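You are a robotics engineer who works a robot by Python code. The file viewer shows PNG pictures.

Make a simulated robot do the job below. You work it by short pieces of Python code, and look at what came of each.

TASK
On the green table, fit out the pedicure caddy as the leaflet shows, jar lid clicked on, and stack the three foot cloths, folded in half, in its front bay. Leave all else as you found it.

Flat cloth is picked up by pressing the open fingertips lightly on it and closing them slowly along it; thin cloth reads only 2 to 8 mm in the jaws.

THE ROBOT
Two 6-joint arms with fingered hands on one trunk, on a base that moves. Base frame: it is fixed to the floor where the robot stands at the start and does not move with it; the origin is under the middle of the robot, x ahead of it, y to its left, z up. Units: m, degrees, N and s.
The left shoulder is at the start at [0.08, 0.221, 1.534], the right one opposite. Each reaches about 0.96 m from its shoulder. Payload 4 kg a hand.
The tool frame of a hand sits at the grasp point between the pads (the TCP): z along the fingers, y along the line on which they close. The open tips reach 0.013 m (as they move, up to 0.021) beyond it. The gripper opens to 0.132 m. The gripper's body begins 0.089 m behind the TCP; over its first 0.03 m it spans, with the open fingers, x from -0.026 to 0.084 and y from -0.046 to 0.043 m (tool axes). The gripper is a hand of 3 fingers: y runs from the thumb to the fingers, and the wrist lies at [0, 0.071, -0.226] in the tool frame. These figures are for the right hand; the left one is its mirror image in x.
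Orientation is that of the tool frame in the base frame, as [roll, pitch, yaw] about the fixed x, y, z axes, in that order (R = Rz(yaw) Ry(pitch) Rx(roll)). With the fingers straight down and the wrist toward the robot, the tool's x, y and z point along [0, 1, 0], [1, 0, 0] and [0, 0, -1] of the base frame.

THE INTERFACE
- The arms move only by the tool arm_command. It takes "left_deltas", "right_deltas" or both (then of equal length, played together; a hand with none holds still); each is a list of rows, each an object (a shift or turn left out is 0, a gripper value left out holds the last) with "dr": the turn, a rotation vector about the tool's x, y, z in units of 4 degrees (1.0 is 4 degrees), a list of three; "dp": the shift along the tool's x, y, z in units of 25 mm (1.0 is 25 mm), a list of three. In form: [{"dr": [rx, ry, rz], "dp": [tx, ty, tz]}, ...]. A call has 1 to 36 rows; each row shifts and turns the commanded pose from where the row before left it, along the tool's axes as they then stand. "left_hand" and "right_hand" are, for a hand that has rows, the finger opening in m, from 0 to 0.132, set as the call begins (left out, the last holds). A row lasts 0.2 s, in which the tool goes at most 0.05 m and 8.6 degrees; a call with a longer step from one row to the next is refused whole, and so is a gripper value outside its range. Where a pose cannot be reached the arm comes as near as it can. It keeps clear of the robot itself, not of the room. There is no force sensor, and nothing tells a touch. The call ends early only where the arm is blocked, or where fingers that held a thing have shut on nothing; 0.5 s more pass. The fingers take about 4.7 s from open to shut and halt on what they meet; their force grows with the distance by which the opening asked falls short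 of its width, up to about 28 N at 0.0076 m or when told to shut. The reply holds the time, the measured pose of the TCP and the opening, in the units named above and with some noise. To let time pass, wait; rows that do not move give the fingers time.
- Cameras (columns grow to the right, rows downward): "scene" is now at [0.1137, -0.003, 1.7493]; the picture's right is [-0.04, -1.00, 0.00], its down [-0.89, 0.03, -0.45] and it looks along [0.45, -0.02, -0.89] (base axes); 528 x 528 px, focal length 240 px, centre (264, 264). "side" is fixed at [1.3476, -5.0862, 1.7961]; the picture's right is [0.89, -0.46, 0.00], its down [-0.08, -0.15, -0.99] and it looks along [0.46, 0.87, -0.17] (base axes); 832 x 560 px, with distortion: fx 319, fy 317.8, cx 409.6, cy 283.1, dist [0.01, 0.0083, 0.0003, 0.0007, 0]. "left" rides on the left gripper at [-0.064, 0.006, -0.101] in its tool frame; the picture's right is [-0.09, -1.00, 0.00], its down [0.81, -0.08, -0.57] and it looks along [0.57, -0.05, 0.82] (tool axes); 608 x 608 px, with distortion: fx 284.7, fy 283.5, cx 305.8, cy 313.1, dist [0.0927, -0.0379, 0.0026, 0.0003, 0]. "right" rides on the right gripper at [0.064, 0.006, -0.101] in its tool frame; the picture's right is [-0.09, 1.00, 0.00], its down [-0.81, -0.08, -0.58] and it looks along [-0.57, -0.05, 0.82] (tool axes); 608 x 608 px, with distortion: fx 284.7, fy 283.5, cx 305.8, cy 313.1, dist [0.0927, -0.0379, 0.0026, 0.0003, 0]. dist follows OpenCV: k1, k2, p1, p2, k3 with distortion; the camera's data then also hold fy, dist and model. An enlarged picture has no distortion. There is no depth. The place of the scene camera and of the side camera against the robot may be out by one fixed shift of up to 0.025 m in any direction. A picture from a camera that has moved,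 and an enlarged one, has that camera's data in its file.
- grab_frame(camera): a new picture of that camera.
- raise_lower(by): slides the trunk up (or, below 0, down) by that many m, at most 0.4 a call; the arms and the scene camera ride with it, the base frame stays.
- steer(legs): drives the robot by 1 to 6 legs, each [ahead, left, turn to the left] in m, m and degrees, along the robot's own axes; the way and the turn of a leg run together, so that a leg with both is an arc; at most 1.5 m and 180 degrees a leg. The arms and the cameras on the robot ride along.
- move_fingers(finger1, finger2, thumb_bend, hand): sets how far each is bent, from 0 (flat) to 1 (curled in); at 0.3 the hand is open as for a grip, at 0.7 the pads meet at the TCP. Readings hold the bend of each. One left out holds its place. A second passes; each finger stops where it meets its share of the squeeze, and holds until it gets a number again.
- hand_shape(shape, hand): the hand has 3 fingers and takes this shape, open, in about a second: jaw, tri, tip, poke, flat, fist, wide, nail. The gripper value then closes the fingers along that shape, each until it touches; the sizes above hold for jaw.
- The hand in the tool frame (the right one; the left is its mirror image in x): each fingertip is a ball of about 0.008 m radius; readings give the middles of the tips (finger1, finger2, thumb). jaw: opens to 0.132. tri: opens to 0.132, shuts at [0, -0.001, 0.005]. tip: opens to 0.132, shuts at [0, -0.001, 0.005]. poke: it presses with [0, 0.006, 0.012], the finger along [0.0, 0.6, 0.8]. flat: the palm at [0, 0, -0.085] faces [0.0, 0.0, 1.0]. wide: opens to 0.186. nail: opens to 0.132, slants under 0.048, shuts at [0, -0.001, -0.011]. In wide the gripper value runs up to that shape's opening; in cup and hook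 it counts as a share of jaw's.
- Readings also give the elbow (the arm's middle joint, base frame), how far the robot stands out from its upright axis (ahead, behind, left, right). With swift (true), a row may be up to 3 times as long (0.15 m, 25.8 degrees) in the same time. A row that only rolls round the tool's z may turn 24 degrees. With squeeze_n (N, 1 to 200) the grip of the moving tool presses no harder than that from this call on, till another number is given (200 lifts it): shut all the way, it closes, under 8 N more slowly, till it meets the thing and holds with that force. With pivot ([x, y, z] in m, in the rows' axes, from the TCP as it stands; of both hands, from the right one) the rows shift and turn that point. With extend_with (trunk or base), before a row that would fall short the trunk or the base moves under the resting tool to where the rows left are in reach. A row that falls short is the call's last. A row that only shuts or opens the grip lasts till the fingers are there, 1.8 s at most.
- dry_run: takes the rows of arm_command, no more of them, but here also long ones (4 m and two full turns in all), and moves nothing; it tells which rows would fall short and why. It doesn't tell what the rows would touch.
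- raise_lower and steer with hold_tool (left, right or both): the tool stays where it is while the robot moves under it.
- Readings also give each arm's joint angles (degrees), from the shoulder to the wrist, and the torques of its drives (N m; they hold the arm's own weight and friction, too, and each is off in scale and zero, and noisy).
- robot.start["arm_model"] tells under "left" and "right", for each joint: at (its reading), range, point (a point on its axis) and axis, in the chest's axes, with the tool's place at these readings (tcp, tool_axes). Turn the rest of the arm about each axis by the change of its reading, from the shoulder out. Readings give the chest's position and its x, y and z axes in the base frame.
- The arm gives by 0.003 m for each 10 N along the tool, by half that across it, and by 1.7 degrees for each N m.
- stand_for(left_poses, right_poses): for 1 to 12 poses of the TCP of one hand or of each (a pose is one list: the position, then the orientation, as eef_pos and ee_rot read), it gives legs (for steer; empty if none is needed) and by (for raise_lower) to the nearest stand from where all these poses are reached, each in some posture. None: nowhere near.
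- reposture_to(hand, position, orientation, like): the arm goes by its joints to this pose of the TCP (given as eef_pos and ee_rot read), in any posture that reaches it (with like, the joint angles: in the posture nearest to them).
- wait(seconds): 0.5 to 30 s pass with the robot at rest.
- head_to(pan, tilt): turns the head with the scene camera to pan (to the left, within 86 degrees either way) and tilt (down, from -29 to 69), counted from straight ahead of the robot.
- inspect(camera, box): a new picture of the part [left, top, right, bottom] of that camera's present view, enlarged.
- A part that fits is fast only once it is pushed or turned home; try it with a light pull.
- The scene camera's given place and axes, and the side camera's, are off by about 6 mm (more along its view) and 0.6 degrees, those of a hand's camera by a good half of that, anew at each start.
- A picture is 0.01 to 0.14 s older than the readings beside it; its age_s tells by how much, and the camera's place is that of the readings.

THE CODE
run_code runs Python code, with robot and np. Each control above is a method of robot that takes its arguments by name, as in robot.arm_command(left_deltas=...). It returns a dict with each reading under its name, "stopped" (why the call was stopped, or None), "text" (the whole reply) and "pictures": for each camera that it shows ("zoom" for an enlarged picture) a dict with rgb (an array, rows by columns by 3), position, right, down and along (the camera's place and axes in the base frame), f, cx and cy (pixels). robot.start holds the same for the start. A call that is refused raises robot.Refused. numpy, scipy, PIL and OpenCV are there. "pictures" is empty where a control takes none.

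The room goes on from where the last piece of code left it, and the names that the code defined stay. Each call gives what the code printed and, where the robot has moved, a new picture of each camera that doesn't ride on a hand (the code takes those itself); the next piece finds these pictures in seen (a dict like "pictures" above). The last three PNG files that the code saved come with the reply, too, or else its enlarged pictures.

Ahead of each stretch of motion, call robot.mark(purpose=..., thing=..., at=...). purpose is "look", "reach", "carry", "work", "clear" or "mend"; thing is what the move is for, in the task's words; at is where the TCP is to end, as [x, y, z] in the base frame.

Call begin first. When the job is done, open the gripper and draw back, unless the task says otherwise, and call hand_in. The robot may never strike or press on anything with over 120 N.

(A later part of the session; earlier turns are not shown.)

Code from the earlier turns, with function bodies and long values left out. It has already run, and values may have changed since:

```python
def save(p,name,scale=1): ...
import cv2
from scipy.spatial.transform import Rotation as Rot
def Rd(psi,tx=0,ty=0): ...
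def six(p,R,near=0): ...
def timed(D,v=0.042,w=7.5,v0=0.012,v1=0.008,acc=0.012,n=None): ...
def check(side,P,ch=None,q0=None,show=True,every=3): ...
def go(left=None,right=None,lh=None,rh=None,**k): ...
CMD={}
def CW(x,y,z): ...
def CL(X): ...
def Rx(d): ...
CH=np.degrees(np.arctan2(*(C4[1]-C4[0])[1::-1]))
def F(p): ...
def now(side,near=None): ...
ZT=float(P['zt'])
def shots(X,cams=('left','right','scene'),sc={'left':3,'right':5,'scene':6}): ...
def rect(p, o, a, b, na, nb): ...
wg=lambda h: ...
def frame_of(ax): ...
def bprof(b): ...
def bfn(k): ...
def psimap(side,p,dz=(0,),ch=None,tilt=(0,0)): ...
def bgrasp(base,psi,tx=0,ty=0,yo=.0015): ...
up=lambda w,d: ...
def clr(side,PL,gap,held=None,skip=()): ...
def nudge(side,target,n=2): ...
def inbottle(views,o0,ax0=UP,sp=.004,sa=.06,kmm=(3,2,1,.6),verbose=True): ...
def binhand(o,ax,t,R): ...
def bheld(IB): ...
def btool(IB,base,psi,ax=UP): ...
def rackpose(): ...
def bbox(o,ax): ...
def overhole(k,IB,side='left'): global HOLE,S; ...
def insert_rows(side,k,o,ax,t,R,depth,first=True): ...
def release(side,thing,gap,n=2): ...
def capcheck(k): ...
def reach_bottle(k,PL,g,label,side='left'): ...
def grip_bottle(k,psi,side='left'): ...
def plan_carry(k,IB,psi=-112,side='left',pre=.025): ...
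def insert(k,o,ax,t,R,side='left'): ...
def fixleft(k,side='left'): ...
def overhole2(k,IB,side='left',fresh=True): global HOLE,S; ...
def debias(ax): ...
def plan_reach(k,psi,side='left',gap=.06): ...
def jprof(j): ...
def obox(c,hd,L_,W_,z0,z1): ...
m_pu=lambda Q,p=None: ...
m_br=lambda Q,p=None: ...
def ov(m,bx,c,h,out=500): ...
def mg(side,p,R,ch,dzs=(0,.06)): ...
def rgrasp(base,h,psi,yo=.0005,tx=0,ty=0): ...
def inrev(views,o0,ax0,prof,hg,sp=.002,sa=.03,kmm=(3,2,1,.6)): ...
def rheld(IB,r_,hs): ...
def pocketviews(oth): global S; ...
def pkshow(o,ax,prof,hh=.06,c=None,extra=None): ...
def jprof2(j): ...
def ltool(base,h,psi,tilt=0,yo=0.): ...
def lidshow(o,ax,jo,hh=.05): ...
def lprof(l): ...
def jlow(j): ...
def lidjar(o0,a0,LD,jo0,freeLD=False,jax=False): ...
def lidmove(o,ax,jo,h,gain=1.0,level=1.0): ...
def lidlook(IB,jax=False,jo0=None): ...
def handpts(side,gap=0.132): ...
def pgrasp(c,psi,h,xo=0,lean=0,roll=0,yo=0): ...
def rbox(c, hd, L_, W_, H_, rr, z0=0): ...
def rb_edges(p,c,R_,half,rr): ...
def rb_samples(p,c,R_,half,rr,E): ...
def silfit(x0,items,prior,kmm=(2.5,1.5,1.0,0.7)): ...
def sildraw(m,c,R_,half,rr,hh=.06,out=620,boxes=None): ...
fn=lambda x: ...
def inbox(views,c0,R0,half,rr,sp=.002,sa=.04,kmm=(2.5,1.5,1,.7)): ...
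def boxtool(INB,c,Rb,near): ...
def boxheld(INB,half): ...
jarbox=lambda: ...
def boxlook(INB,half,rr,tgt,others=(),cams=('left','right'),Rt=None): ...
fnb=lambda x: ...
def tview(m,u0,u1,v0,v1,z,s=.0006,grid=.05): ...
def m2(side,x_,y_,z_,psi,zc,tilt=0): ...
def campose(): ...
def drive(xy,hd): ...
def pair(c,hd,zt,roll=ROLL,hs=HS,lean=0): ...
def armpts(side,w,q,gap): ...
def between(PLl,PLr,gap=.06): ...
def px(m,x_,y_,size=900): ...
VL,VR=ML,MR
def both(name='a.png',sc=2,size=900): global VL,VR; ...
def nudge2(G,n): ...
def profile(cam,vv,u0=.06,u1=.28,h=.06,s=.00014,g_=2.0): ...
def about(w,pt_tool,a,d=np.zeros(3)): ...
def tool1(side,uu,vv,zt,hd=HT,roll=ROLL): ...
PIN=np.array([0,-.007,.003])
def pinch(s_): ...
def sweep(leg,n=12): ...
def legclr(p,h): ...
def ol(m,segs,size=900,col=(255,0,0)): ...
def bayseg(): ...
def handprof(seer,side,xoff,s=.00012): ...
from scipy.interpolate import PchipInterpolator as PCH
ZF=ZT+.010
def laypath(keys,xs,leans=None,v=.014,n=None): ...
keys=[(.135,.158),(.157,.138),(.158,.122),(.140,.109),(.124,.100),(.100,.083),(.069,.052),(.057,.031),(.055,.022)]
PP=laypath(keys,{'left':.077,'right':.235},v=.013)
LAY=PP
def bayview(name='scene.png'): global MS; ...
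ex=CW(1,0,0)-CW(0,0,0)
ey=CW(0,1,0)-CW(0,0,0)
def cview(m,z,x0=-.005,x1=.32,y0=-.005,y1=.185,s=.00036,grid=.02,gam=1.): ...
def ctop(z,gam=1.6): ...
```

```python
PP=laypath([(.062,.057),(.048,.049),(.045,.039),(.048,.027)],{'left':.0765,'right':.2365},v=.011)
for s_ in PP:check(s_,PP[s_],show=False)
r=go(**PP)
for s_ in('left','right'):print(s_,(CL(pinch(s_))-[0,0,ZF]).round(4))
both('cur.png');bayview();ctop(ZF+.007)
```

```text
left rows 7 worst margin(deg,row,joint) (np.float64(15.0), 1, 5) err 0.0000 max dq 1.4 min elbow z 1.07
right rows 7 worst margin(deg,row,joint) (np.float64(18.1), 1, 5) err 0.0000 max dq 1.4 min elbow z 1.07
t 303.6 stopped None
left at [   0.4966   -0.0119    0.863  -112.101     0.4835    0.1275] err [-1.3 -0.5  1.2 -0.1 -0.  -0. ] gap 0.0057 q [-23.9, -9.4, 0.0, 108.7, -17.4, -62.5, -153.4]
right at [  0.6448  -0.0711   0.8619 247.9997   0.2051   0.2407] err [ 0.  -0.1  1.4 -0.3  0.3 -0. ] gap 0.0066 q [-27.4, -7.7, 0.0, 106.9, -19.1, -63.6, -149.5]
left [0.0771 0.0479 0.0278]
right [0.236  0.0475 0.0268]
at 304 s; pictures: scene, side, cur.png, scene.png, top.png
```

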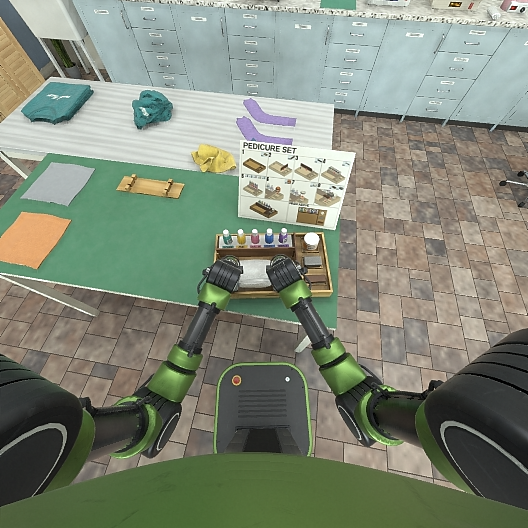

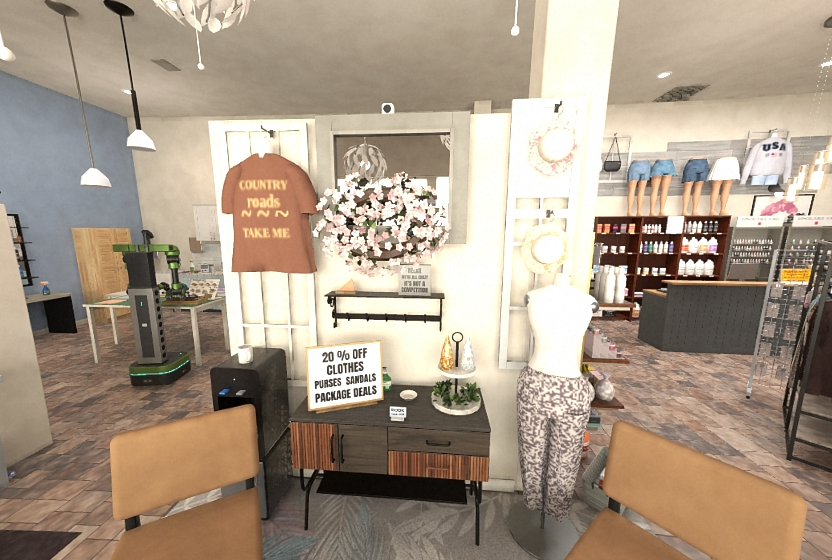

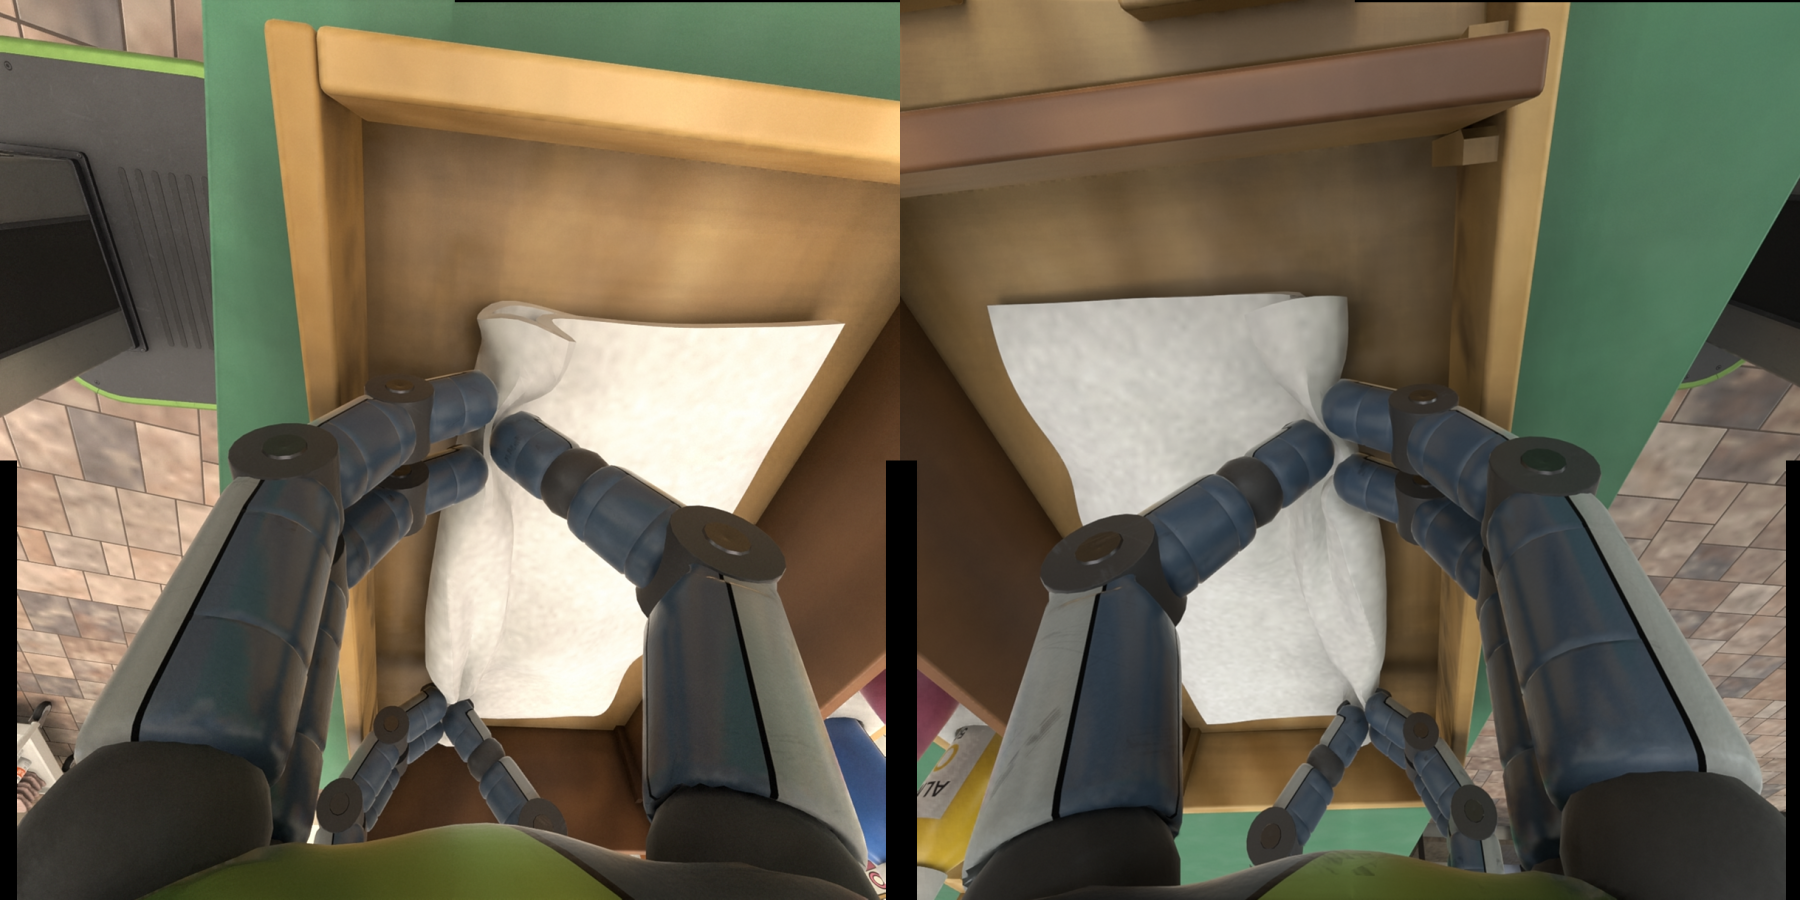

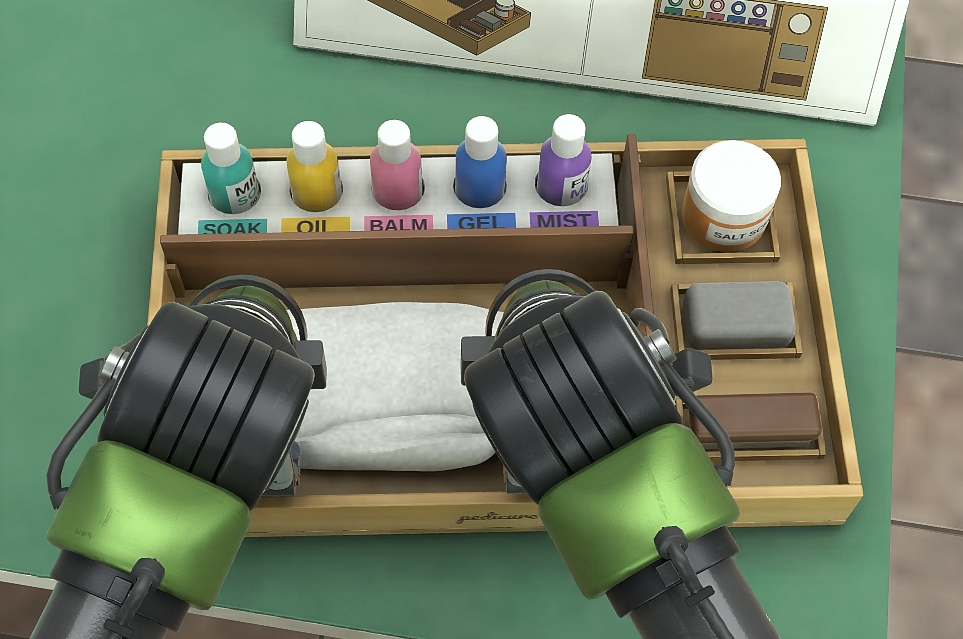

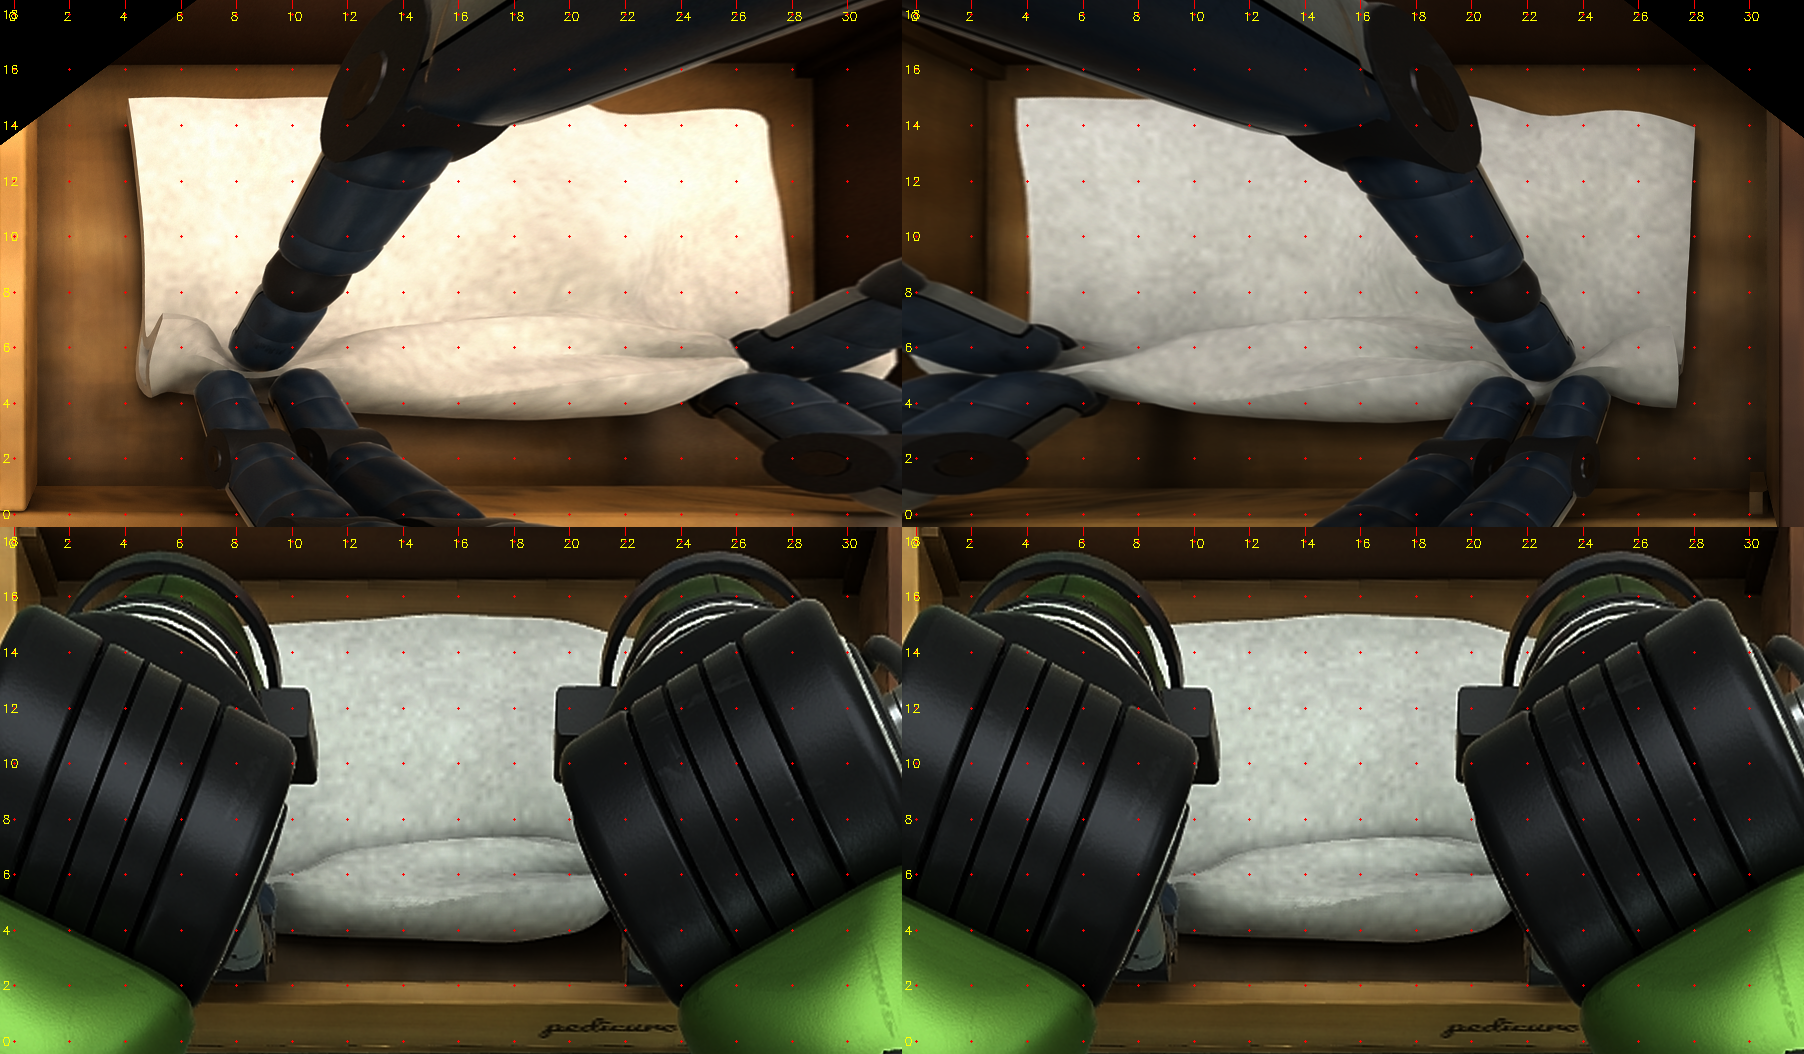

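```python
def zoom(cam,X,name=None,gam=1.0,sc=6):
    m=shots(X,(cam,),{cam:sc})[cam];m['tag']='x';im=(255*(m['rgb']/255.)**gam).astype(np.uint8)
    if name:save(im,name)
    return m
ZL=zoom('left',[CW(a,b,ZF+c) for a in(.03,.07) for b in(.03,.155) for c in(0,.025)],'zl.png',1.5)
ZR=zoom('right',[CW(a,b,ZF+c) for a in(.25,.29) for b in(.03,.155) for c in(0,.025)],'zr.png',1.3)
ZM=zoom('right',[CW(a,b,ZF+c) for a in(.06,.24) for b in(.03,.085) for c in(0,.025)],'zm.png',1.5)
```

```text
at 304 s; pictures: zl.png, zr.png, zm.png
```

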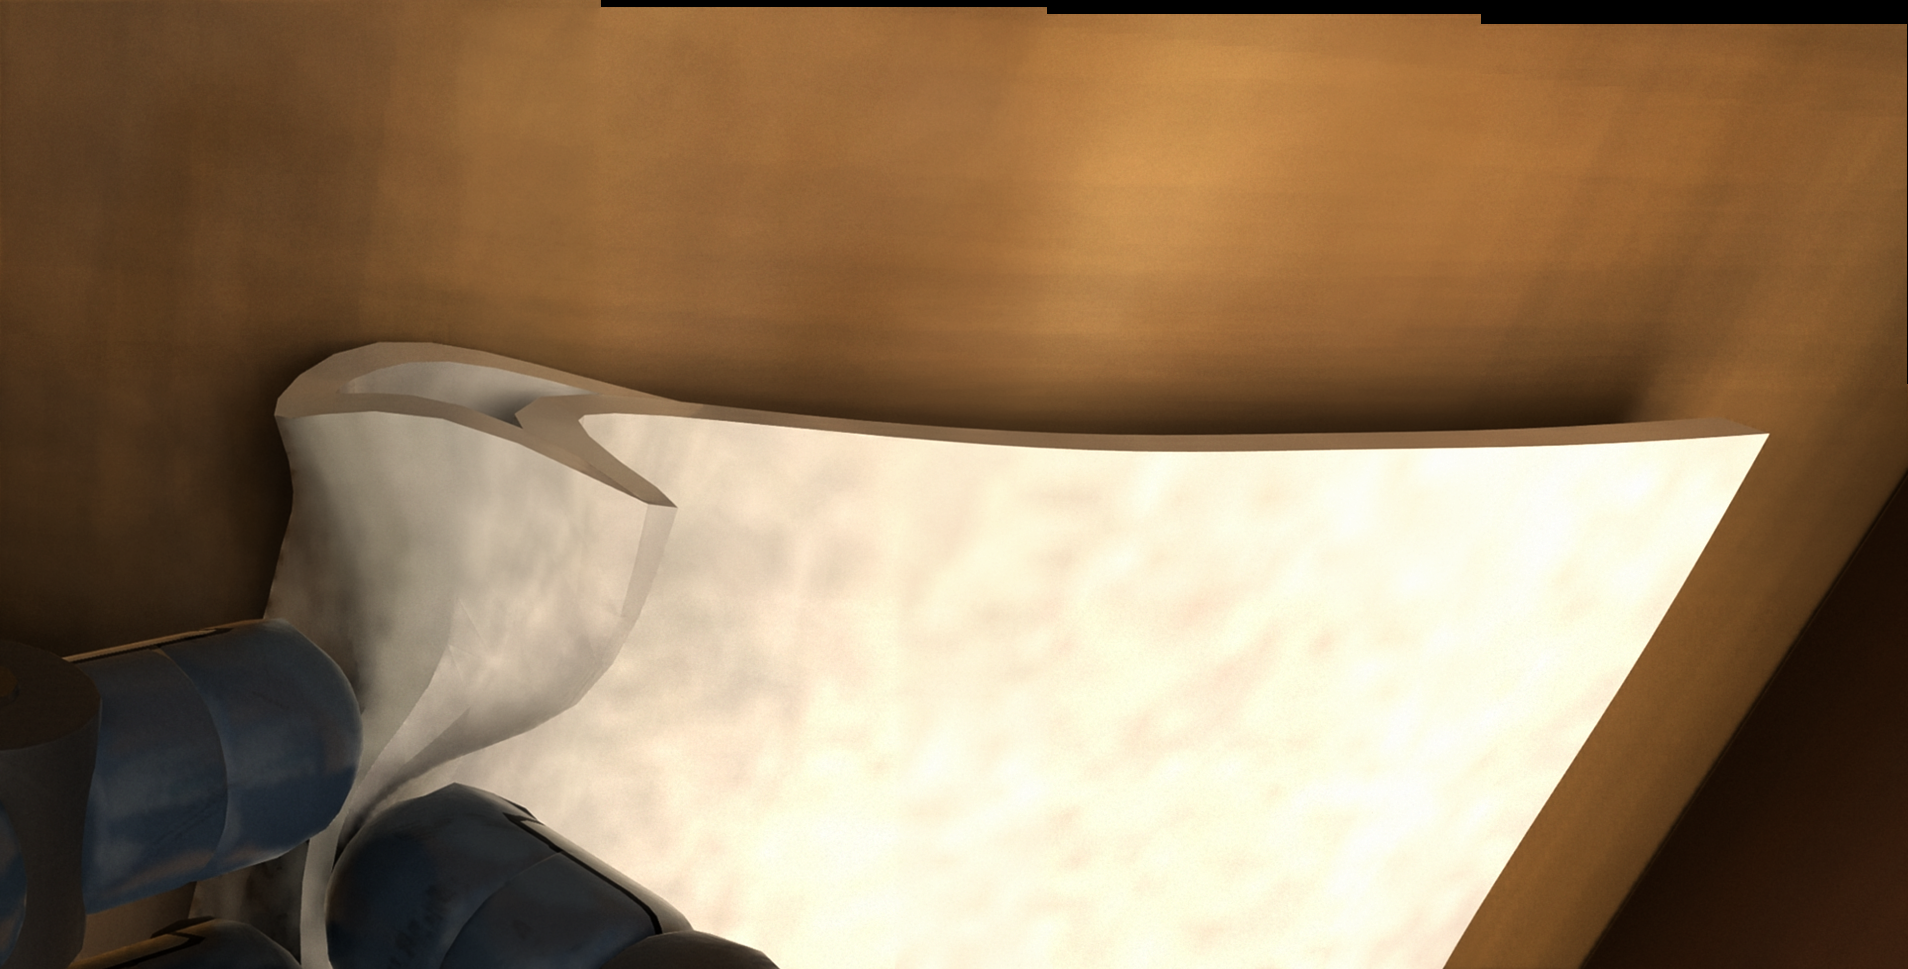

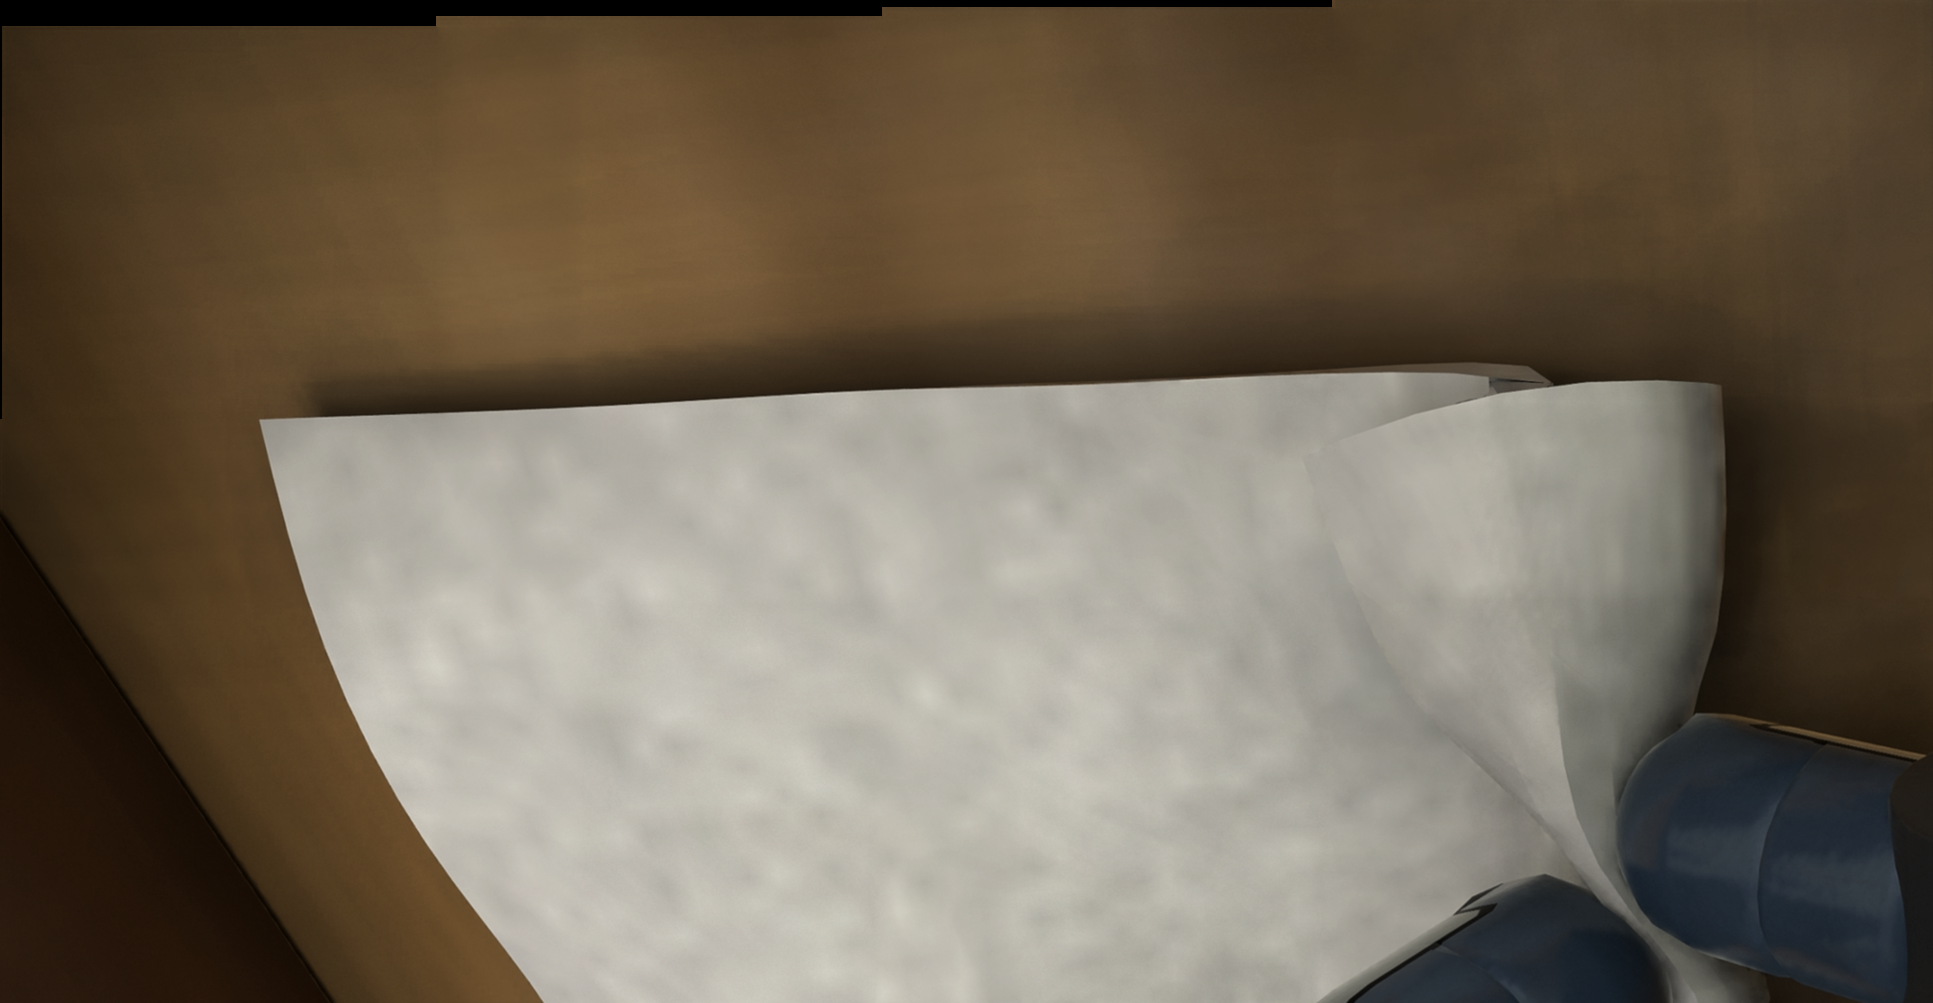

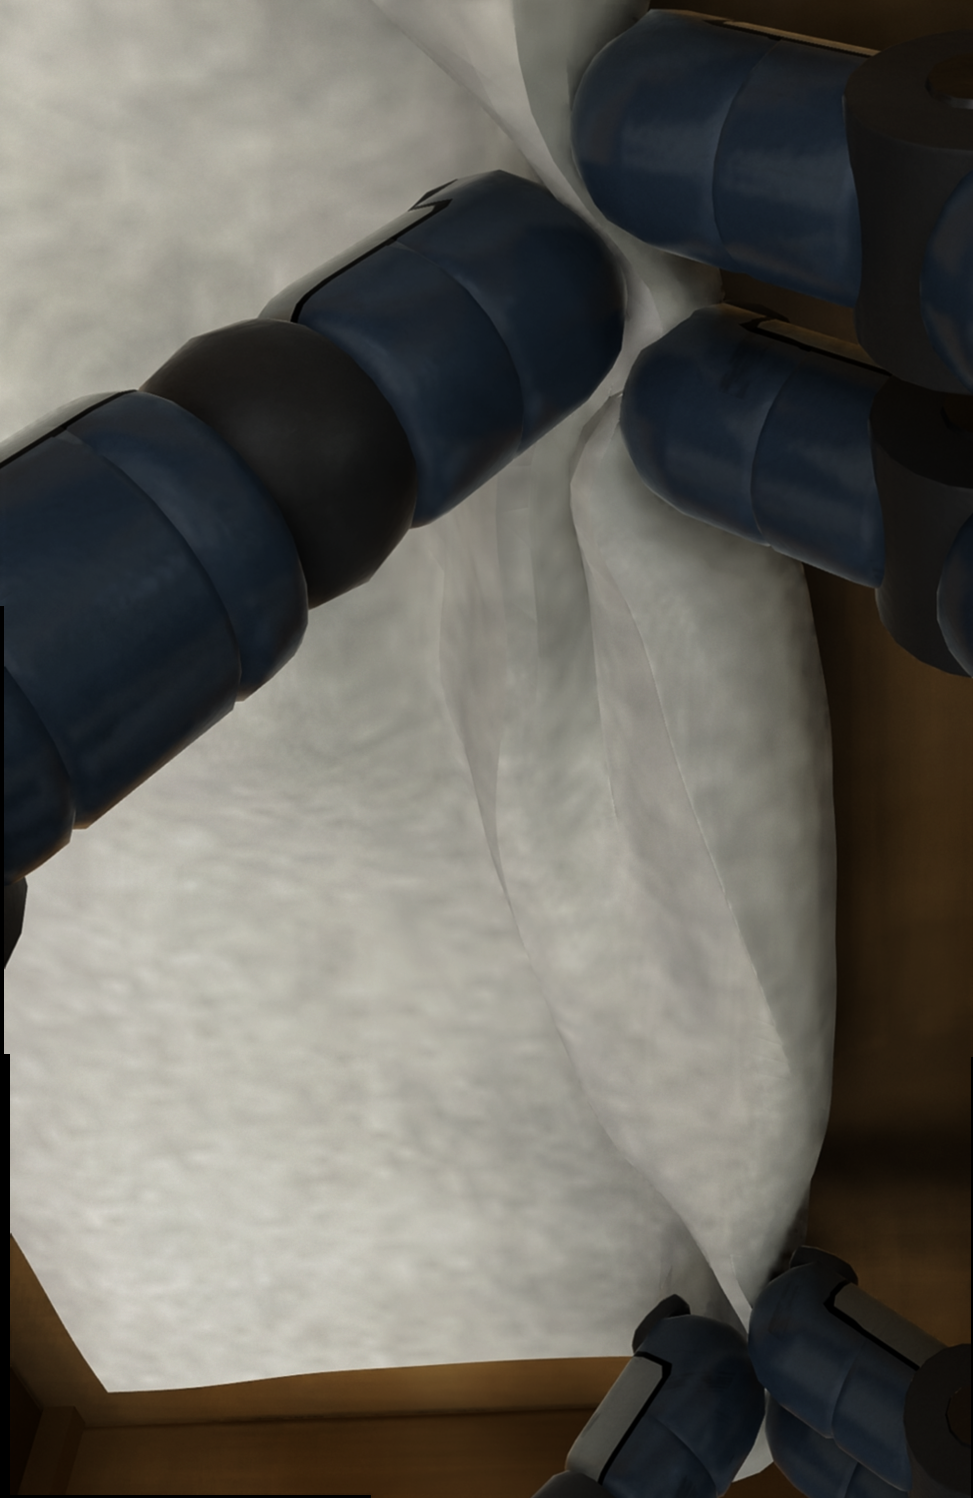

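```python
keys=[(.047,.06),(.045,.11),(.040,.137),(.027,.142),(.019,.131),(.022,.119),(.040,.109),(.056,.100),(.080,.083),(.111,.054),(.123,.041),(.125,.034)]
PP=laypath(keys,{'left':.0745,'right':.238},v=.014)
for s_ in PP:
    check(s_,PP[s_],show=False);clr(s_,PP[s_],.006,skip=('caddy','table'))
print(np.array([CL(w[:3])-[0,0,ZF] for w in PP['right']]).round(3))
```

```text
left rows 23 worst margin(deg,row,joint) (np.float64(12.9), 21, 5) err 0.0000 max dq 2.9 min elbow z 1.07
clear {'hand:long': (0.012, 23), 'hand:rack': (0.029, 23), 'hand:teal': (0.03, 23)}
right rows 23 worst margin(deg,row,joint) (np.float64(15.8), 21, 5) err 0.0000 max dq 2.9 min elbow z 1.07
clear {'hand:long': (0.011, 23), 'hand:rack': (0.028, 23), 'hand:blue': (0.032, 23)}
[[0.236 0.041 0.028]
 [0.236 0.041 0.036]
 [0.237 0.041 0.048]
 [0.238 0.041 0.062]
 [0.238 0.041 0.075]
 [0.238 0.04  0.089]
 [0.238 0.039 0.103]
 [0.238 0.038 0.117]
 [0.238 0.037 0.13 ]
 [0.238 0.03  0.141]
 [0.238 0.017 0.141]
 [0.238 0.013 0.128]
 [0.238 0.02  0.117]
 [0.238 0.032 0.111]
 [0.238 0.045 0.105]
 [0.238 0.056 0.097]
 [0.238 0.067 0.089]
 [0.238 0.078 0.081]
 [0.238 0.088 0.072]
 [0.238 0.098 0.062]
 [0.238 0.107 0.054]
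 [0.238 0.114 0.047]
 [0.238 0.118 0.04 ]
 [0.238 0.119 0.035]]
at 304 s; pictures: none, as the robot has not moved
```

```python
robot.mark(purpose='mend',thing='white foot cloth',at=[float(x) for x in PP['right'][-1][:3]])
LAY=PP
r=go(left=LAY['left'][:22],right=LAY['right'][:22])
for s_ in('left','right'):print(s_,(CL(pinch(s_))-[0,0,ZF]).round(4))
both('cur.png');bayview();ctop(ZF+.009)
```

```text
t 308.3 stopped None
left at [   0.521     0.0559    0.8806 -111.9       0.0928   -0.0373] err [-1.6 -0.6  1.2 -0.  -0.  -0. ] gap 0.0054 q [-19.0, 0.8, 0.0, 101.2, -13.6, -64.1, -159.1]
right at [  0.6739  -0.0046   0.8814 248.1      0.       0.    ] err [ 0.2 -0.1  2.4 -0.3  0.3  0. ] gap 0.0066 q [-22.5, 2.5, 0.0, 99.5, -15.7, -64.9, -155.7]
left [0.0745 0.1198 0.0454]
right [0.2381 0.1199 0.0462]
at 308 s; pictures: scene, side, cur.png, scene.png, top.png
```

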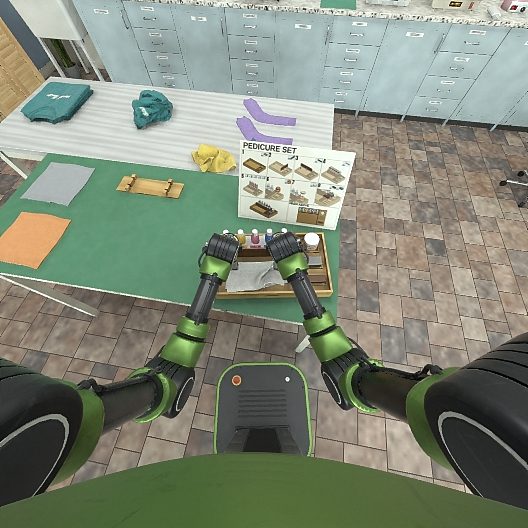

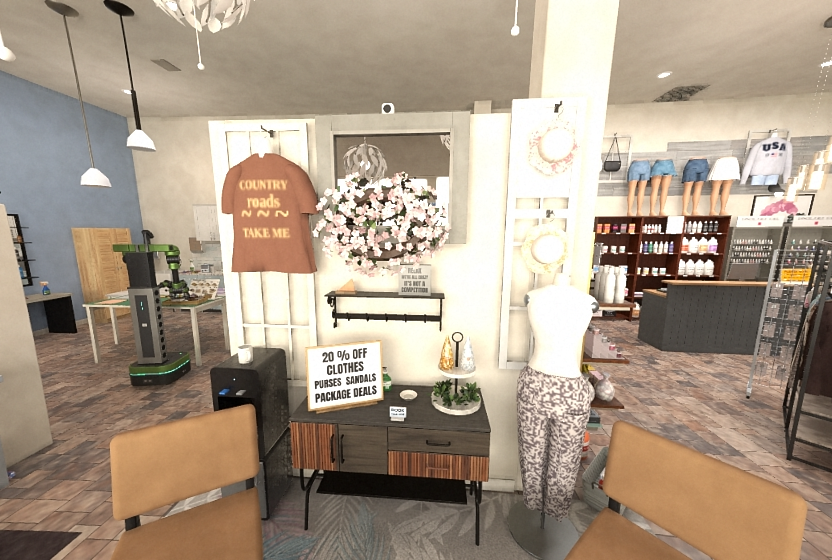

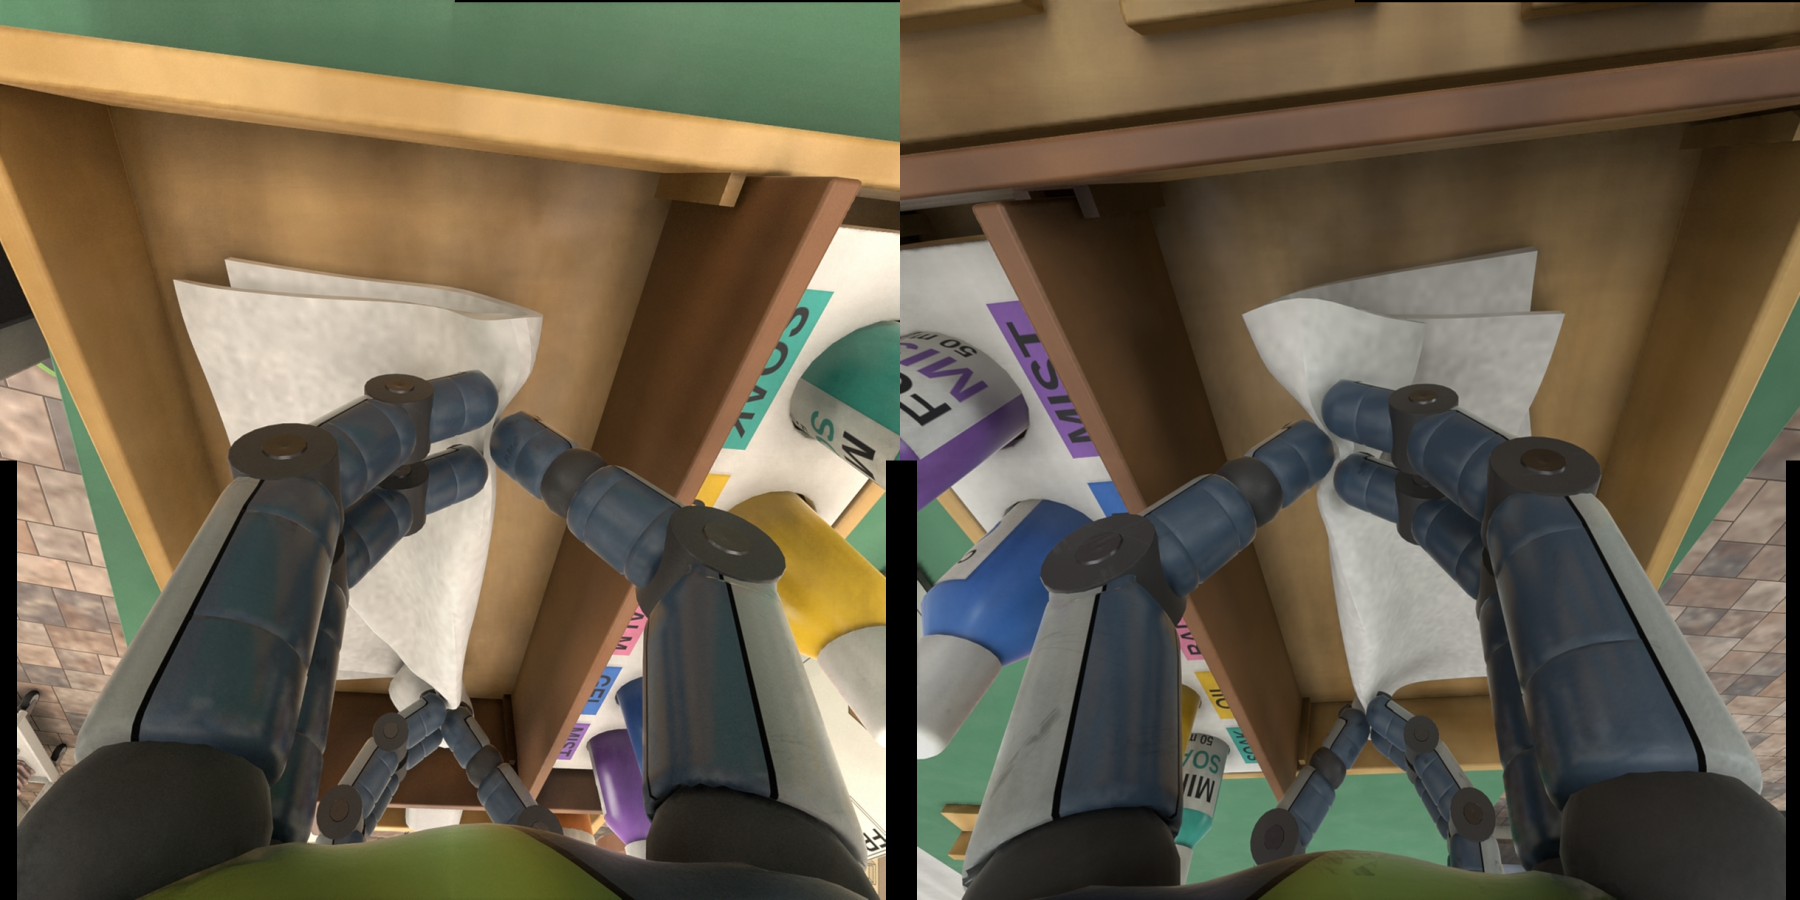

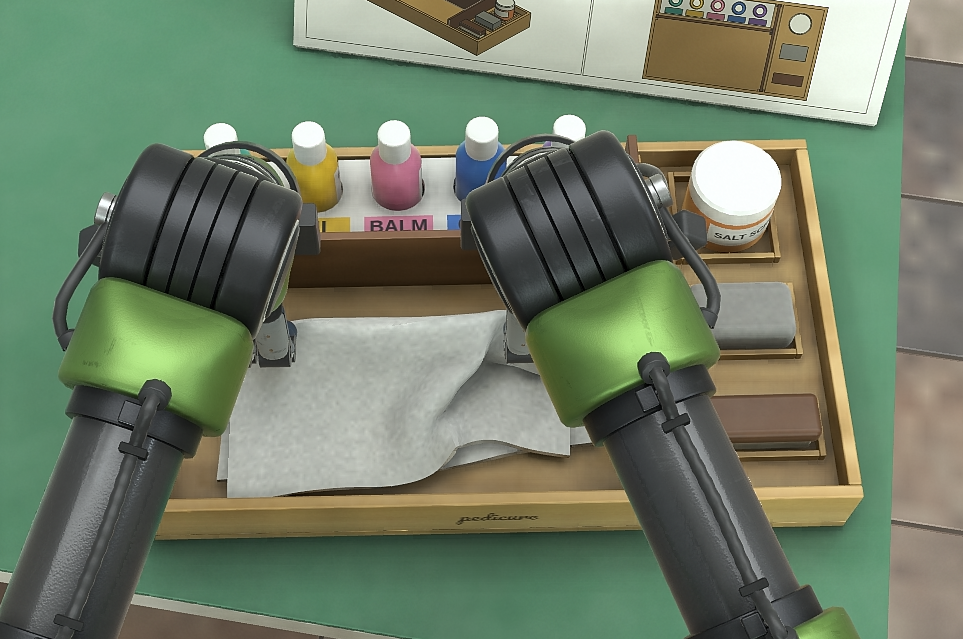

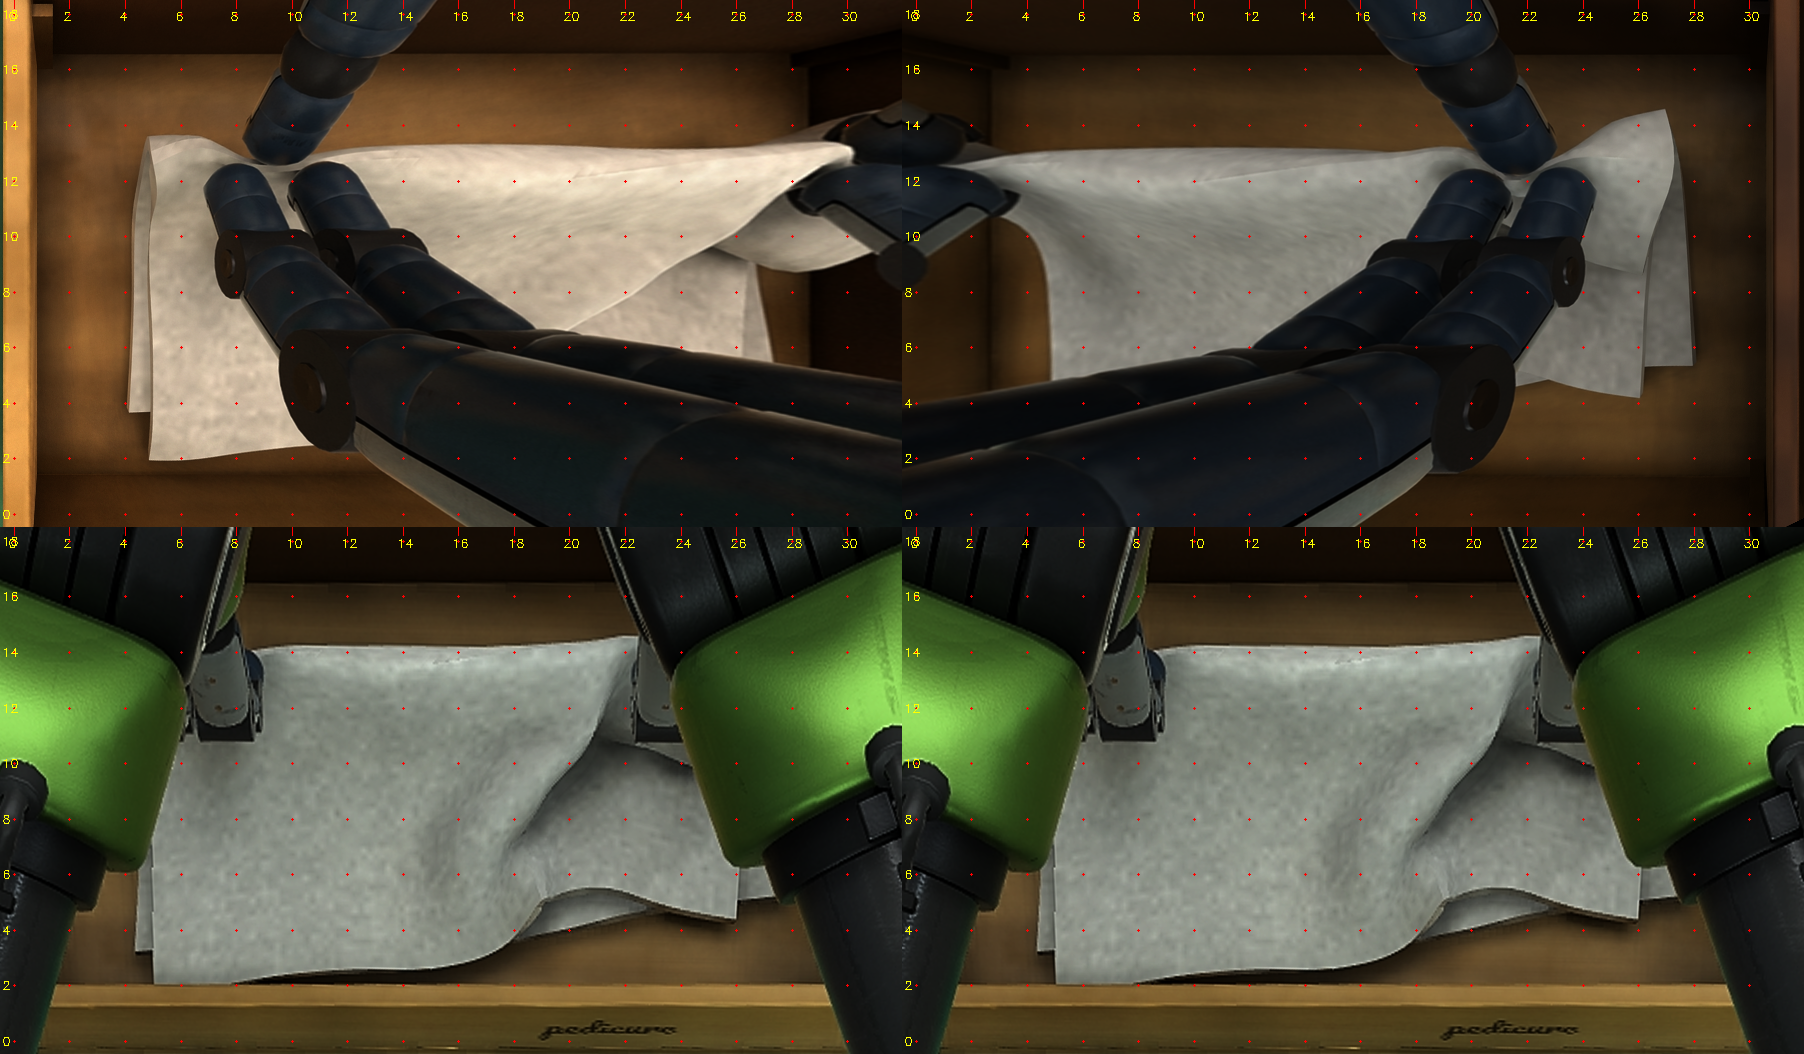

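```python
ZR=zoom('right',[CW(a,b,ZF+c) for a in(.23,.29) for b in(.04,.15) for c in(0,.04)],'zr.png',1.0)
ZL=zoom('left',[CW(a,b,ZF+c) for a in(.17,.29) for b in(.06,.15) for c in(0,.05)],'zl.png',1.2)
ZS=zoom('scene',[CW(a,b,ZF+c) for a in(.14,.29) for b in(.02,.15) for c in(0,.04)],None,1.0);save(cv2.resize(ZS['rgb'],None,fx=2.5,fy=2.5,interpolation=cv2.INTER_CUBIC),'zs.png')
```

```text
at 308 s; pictures: zl.png, zs.png
```

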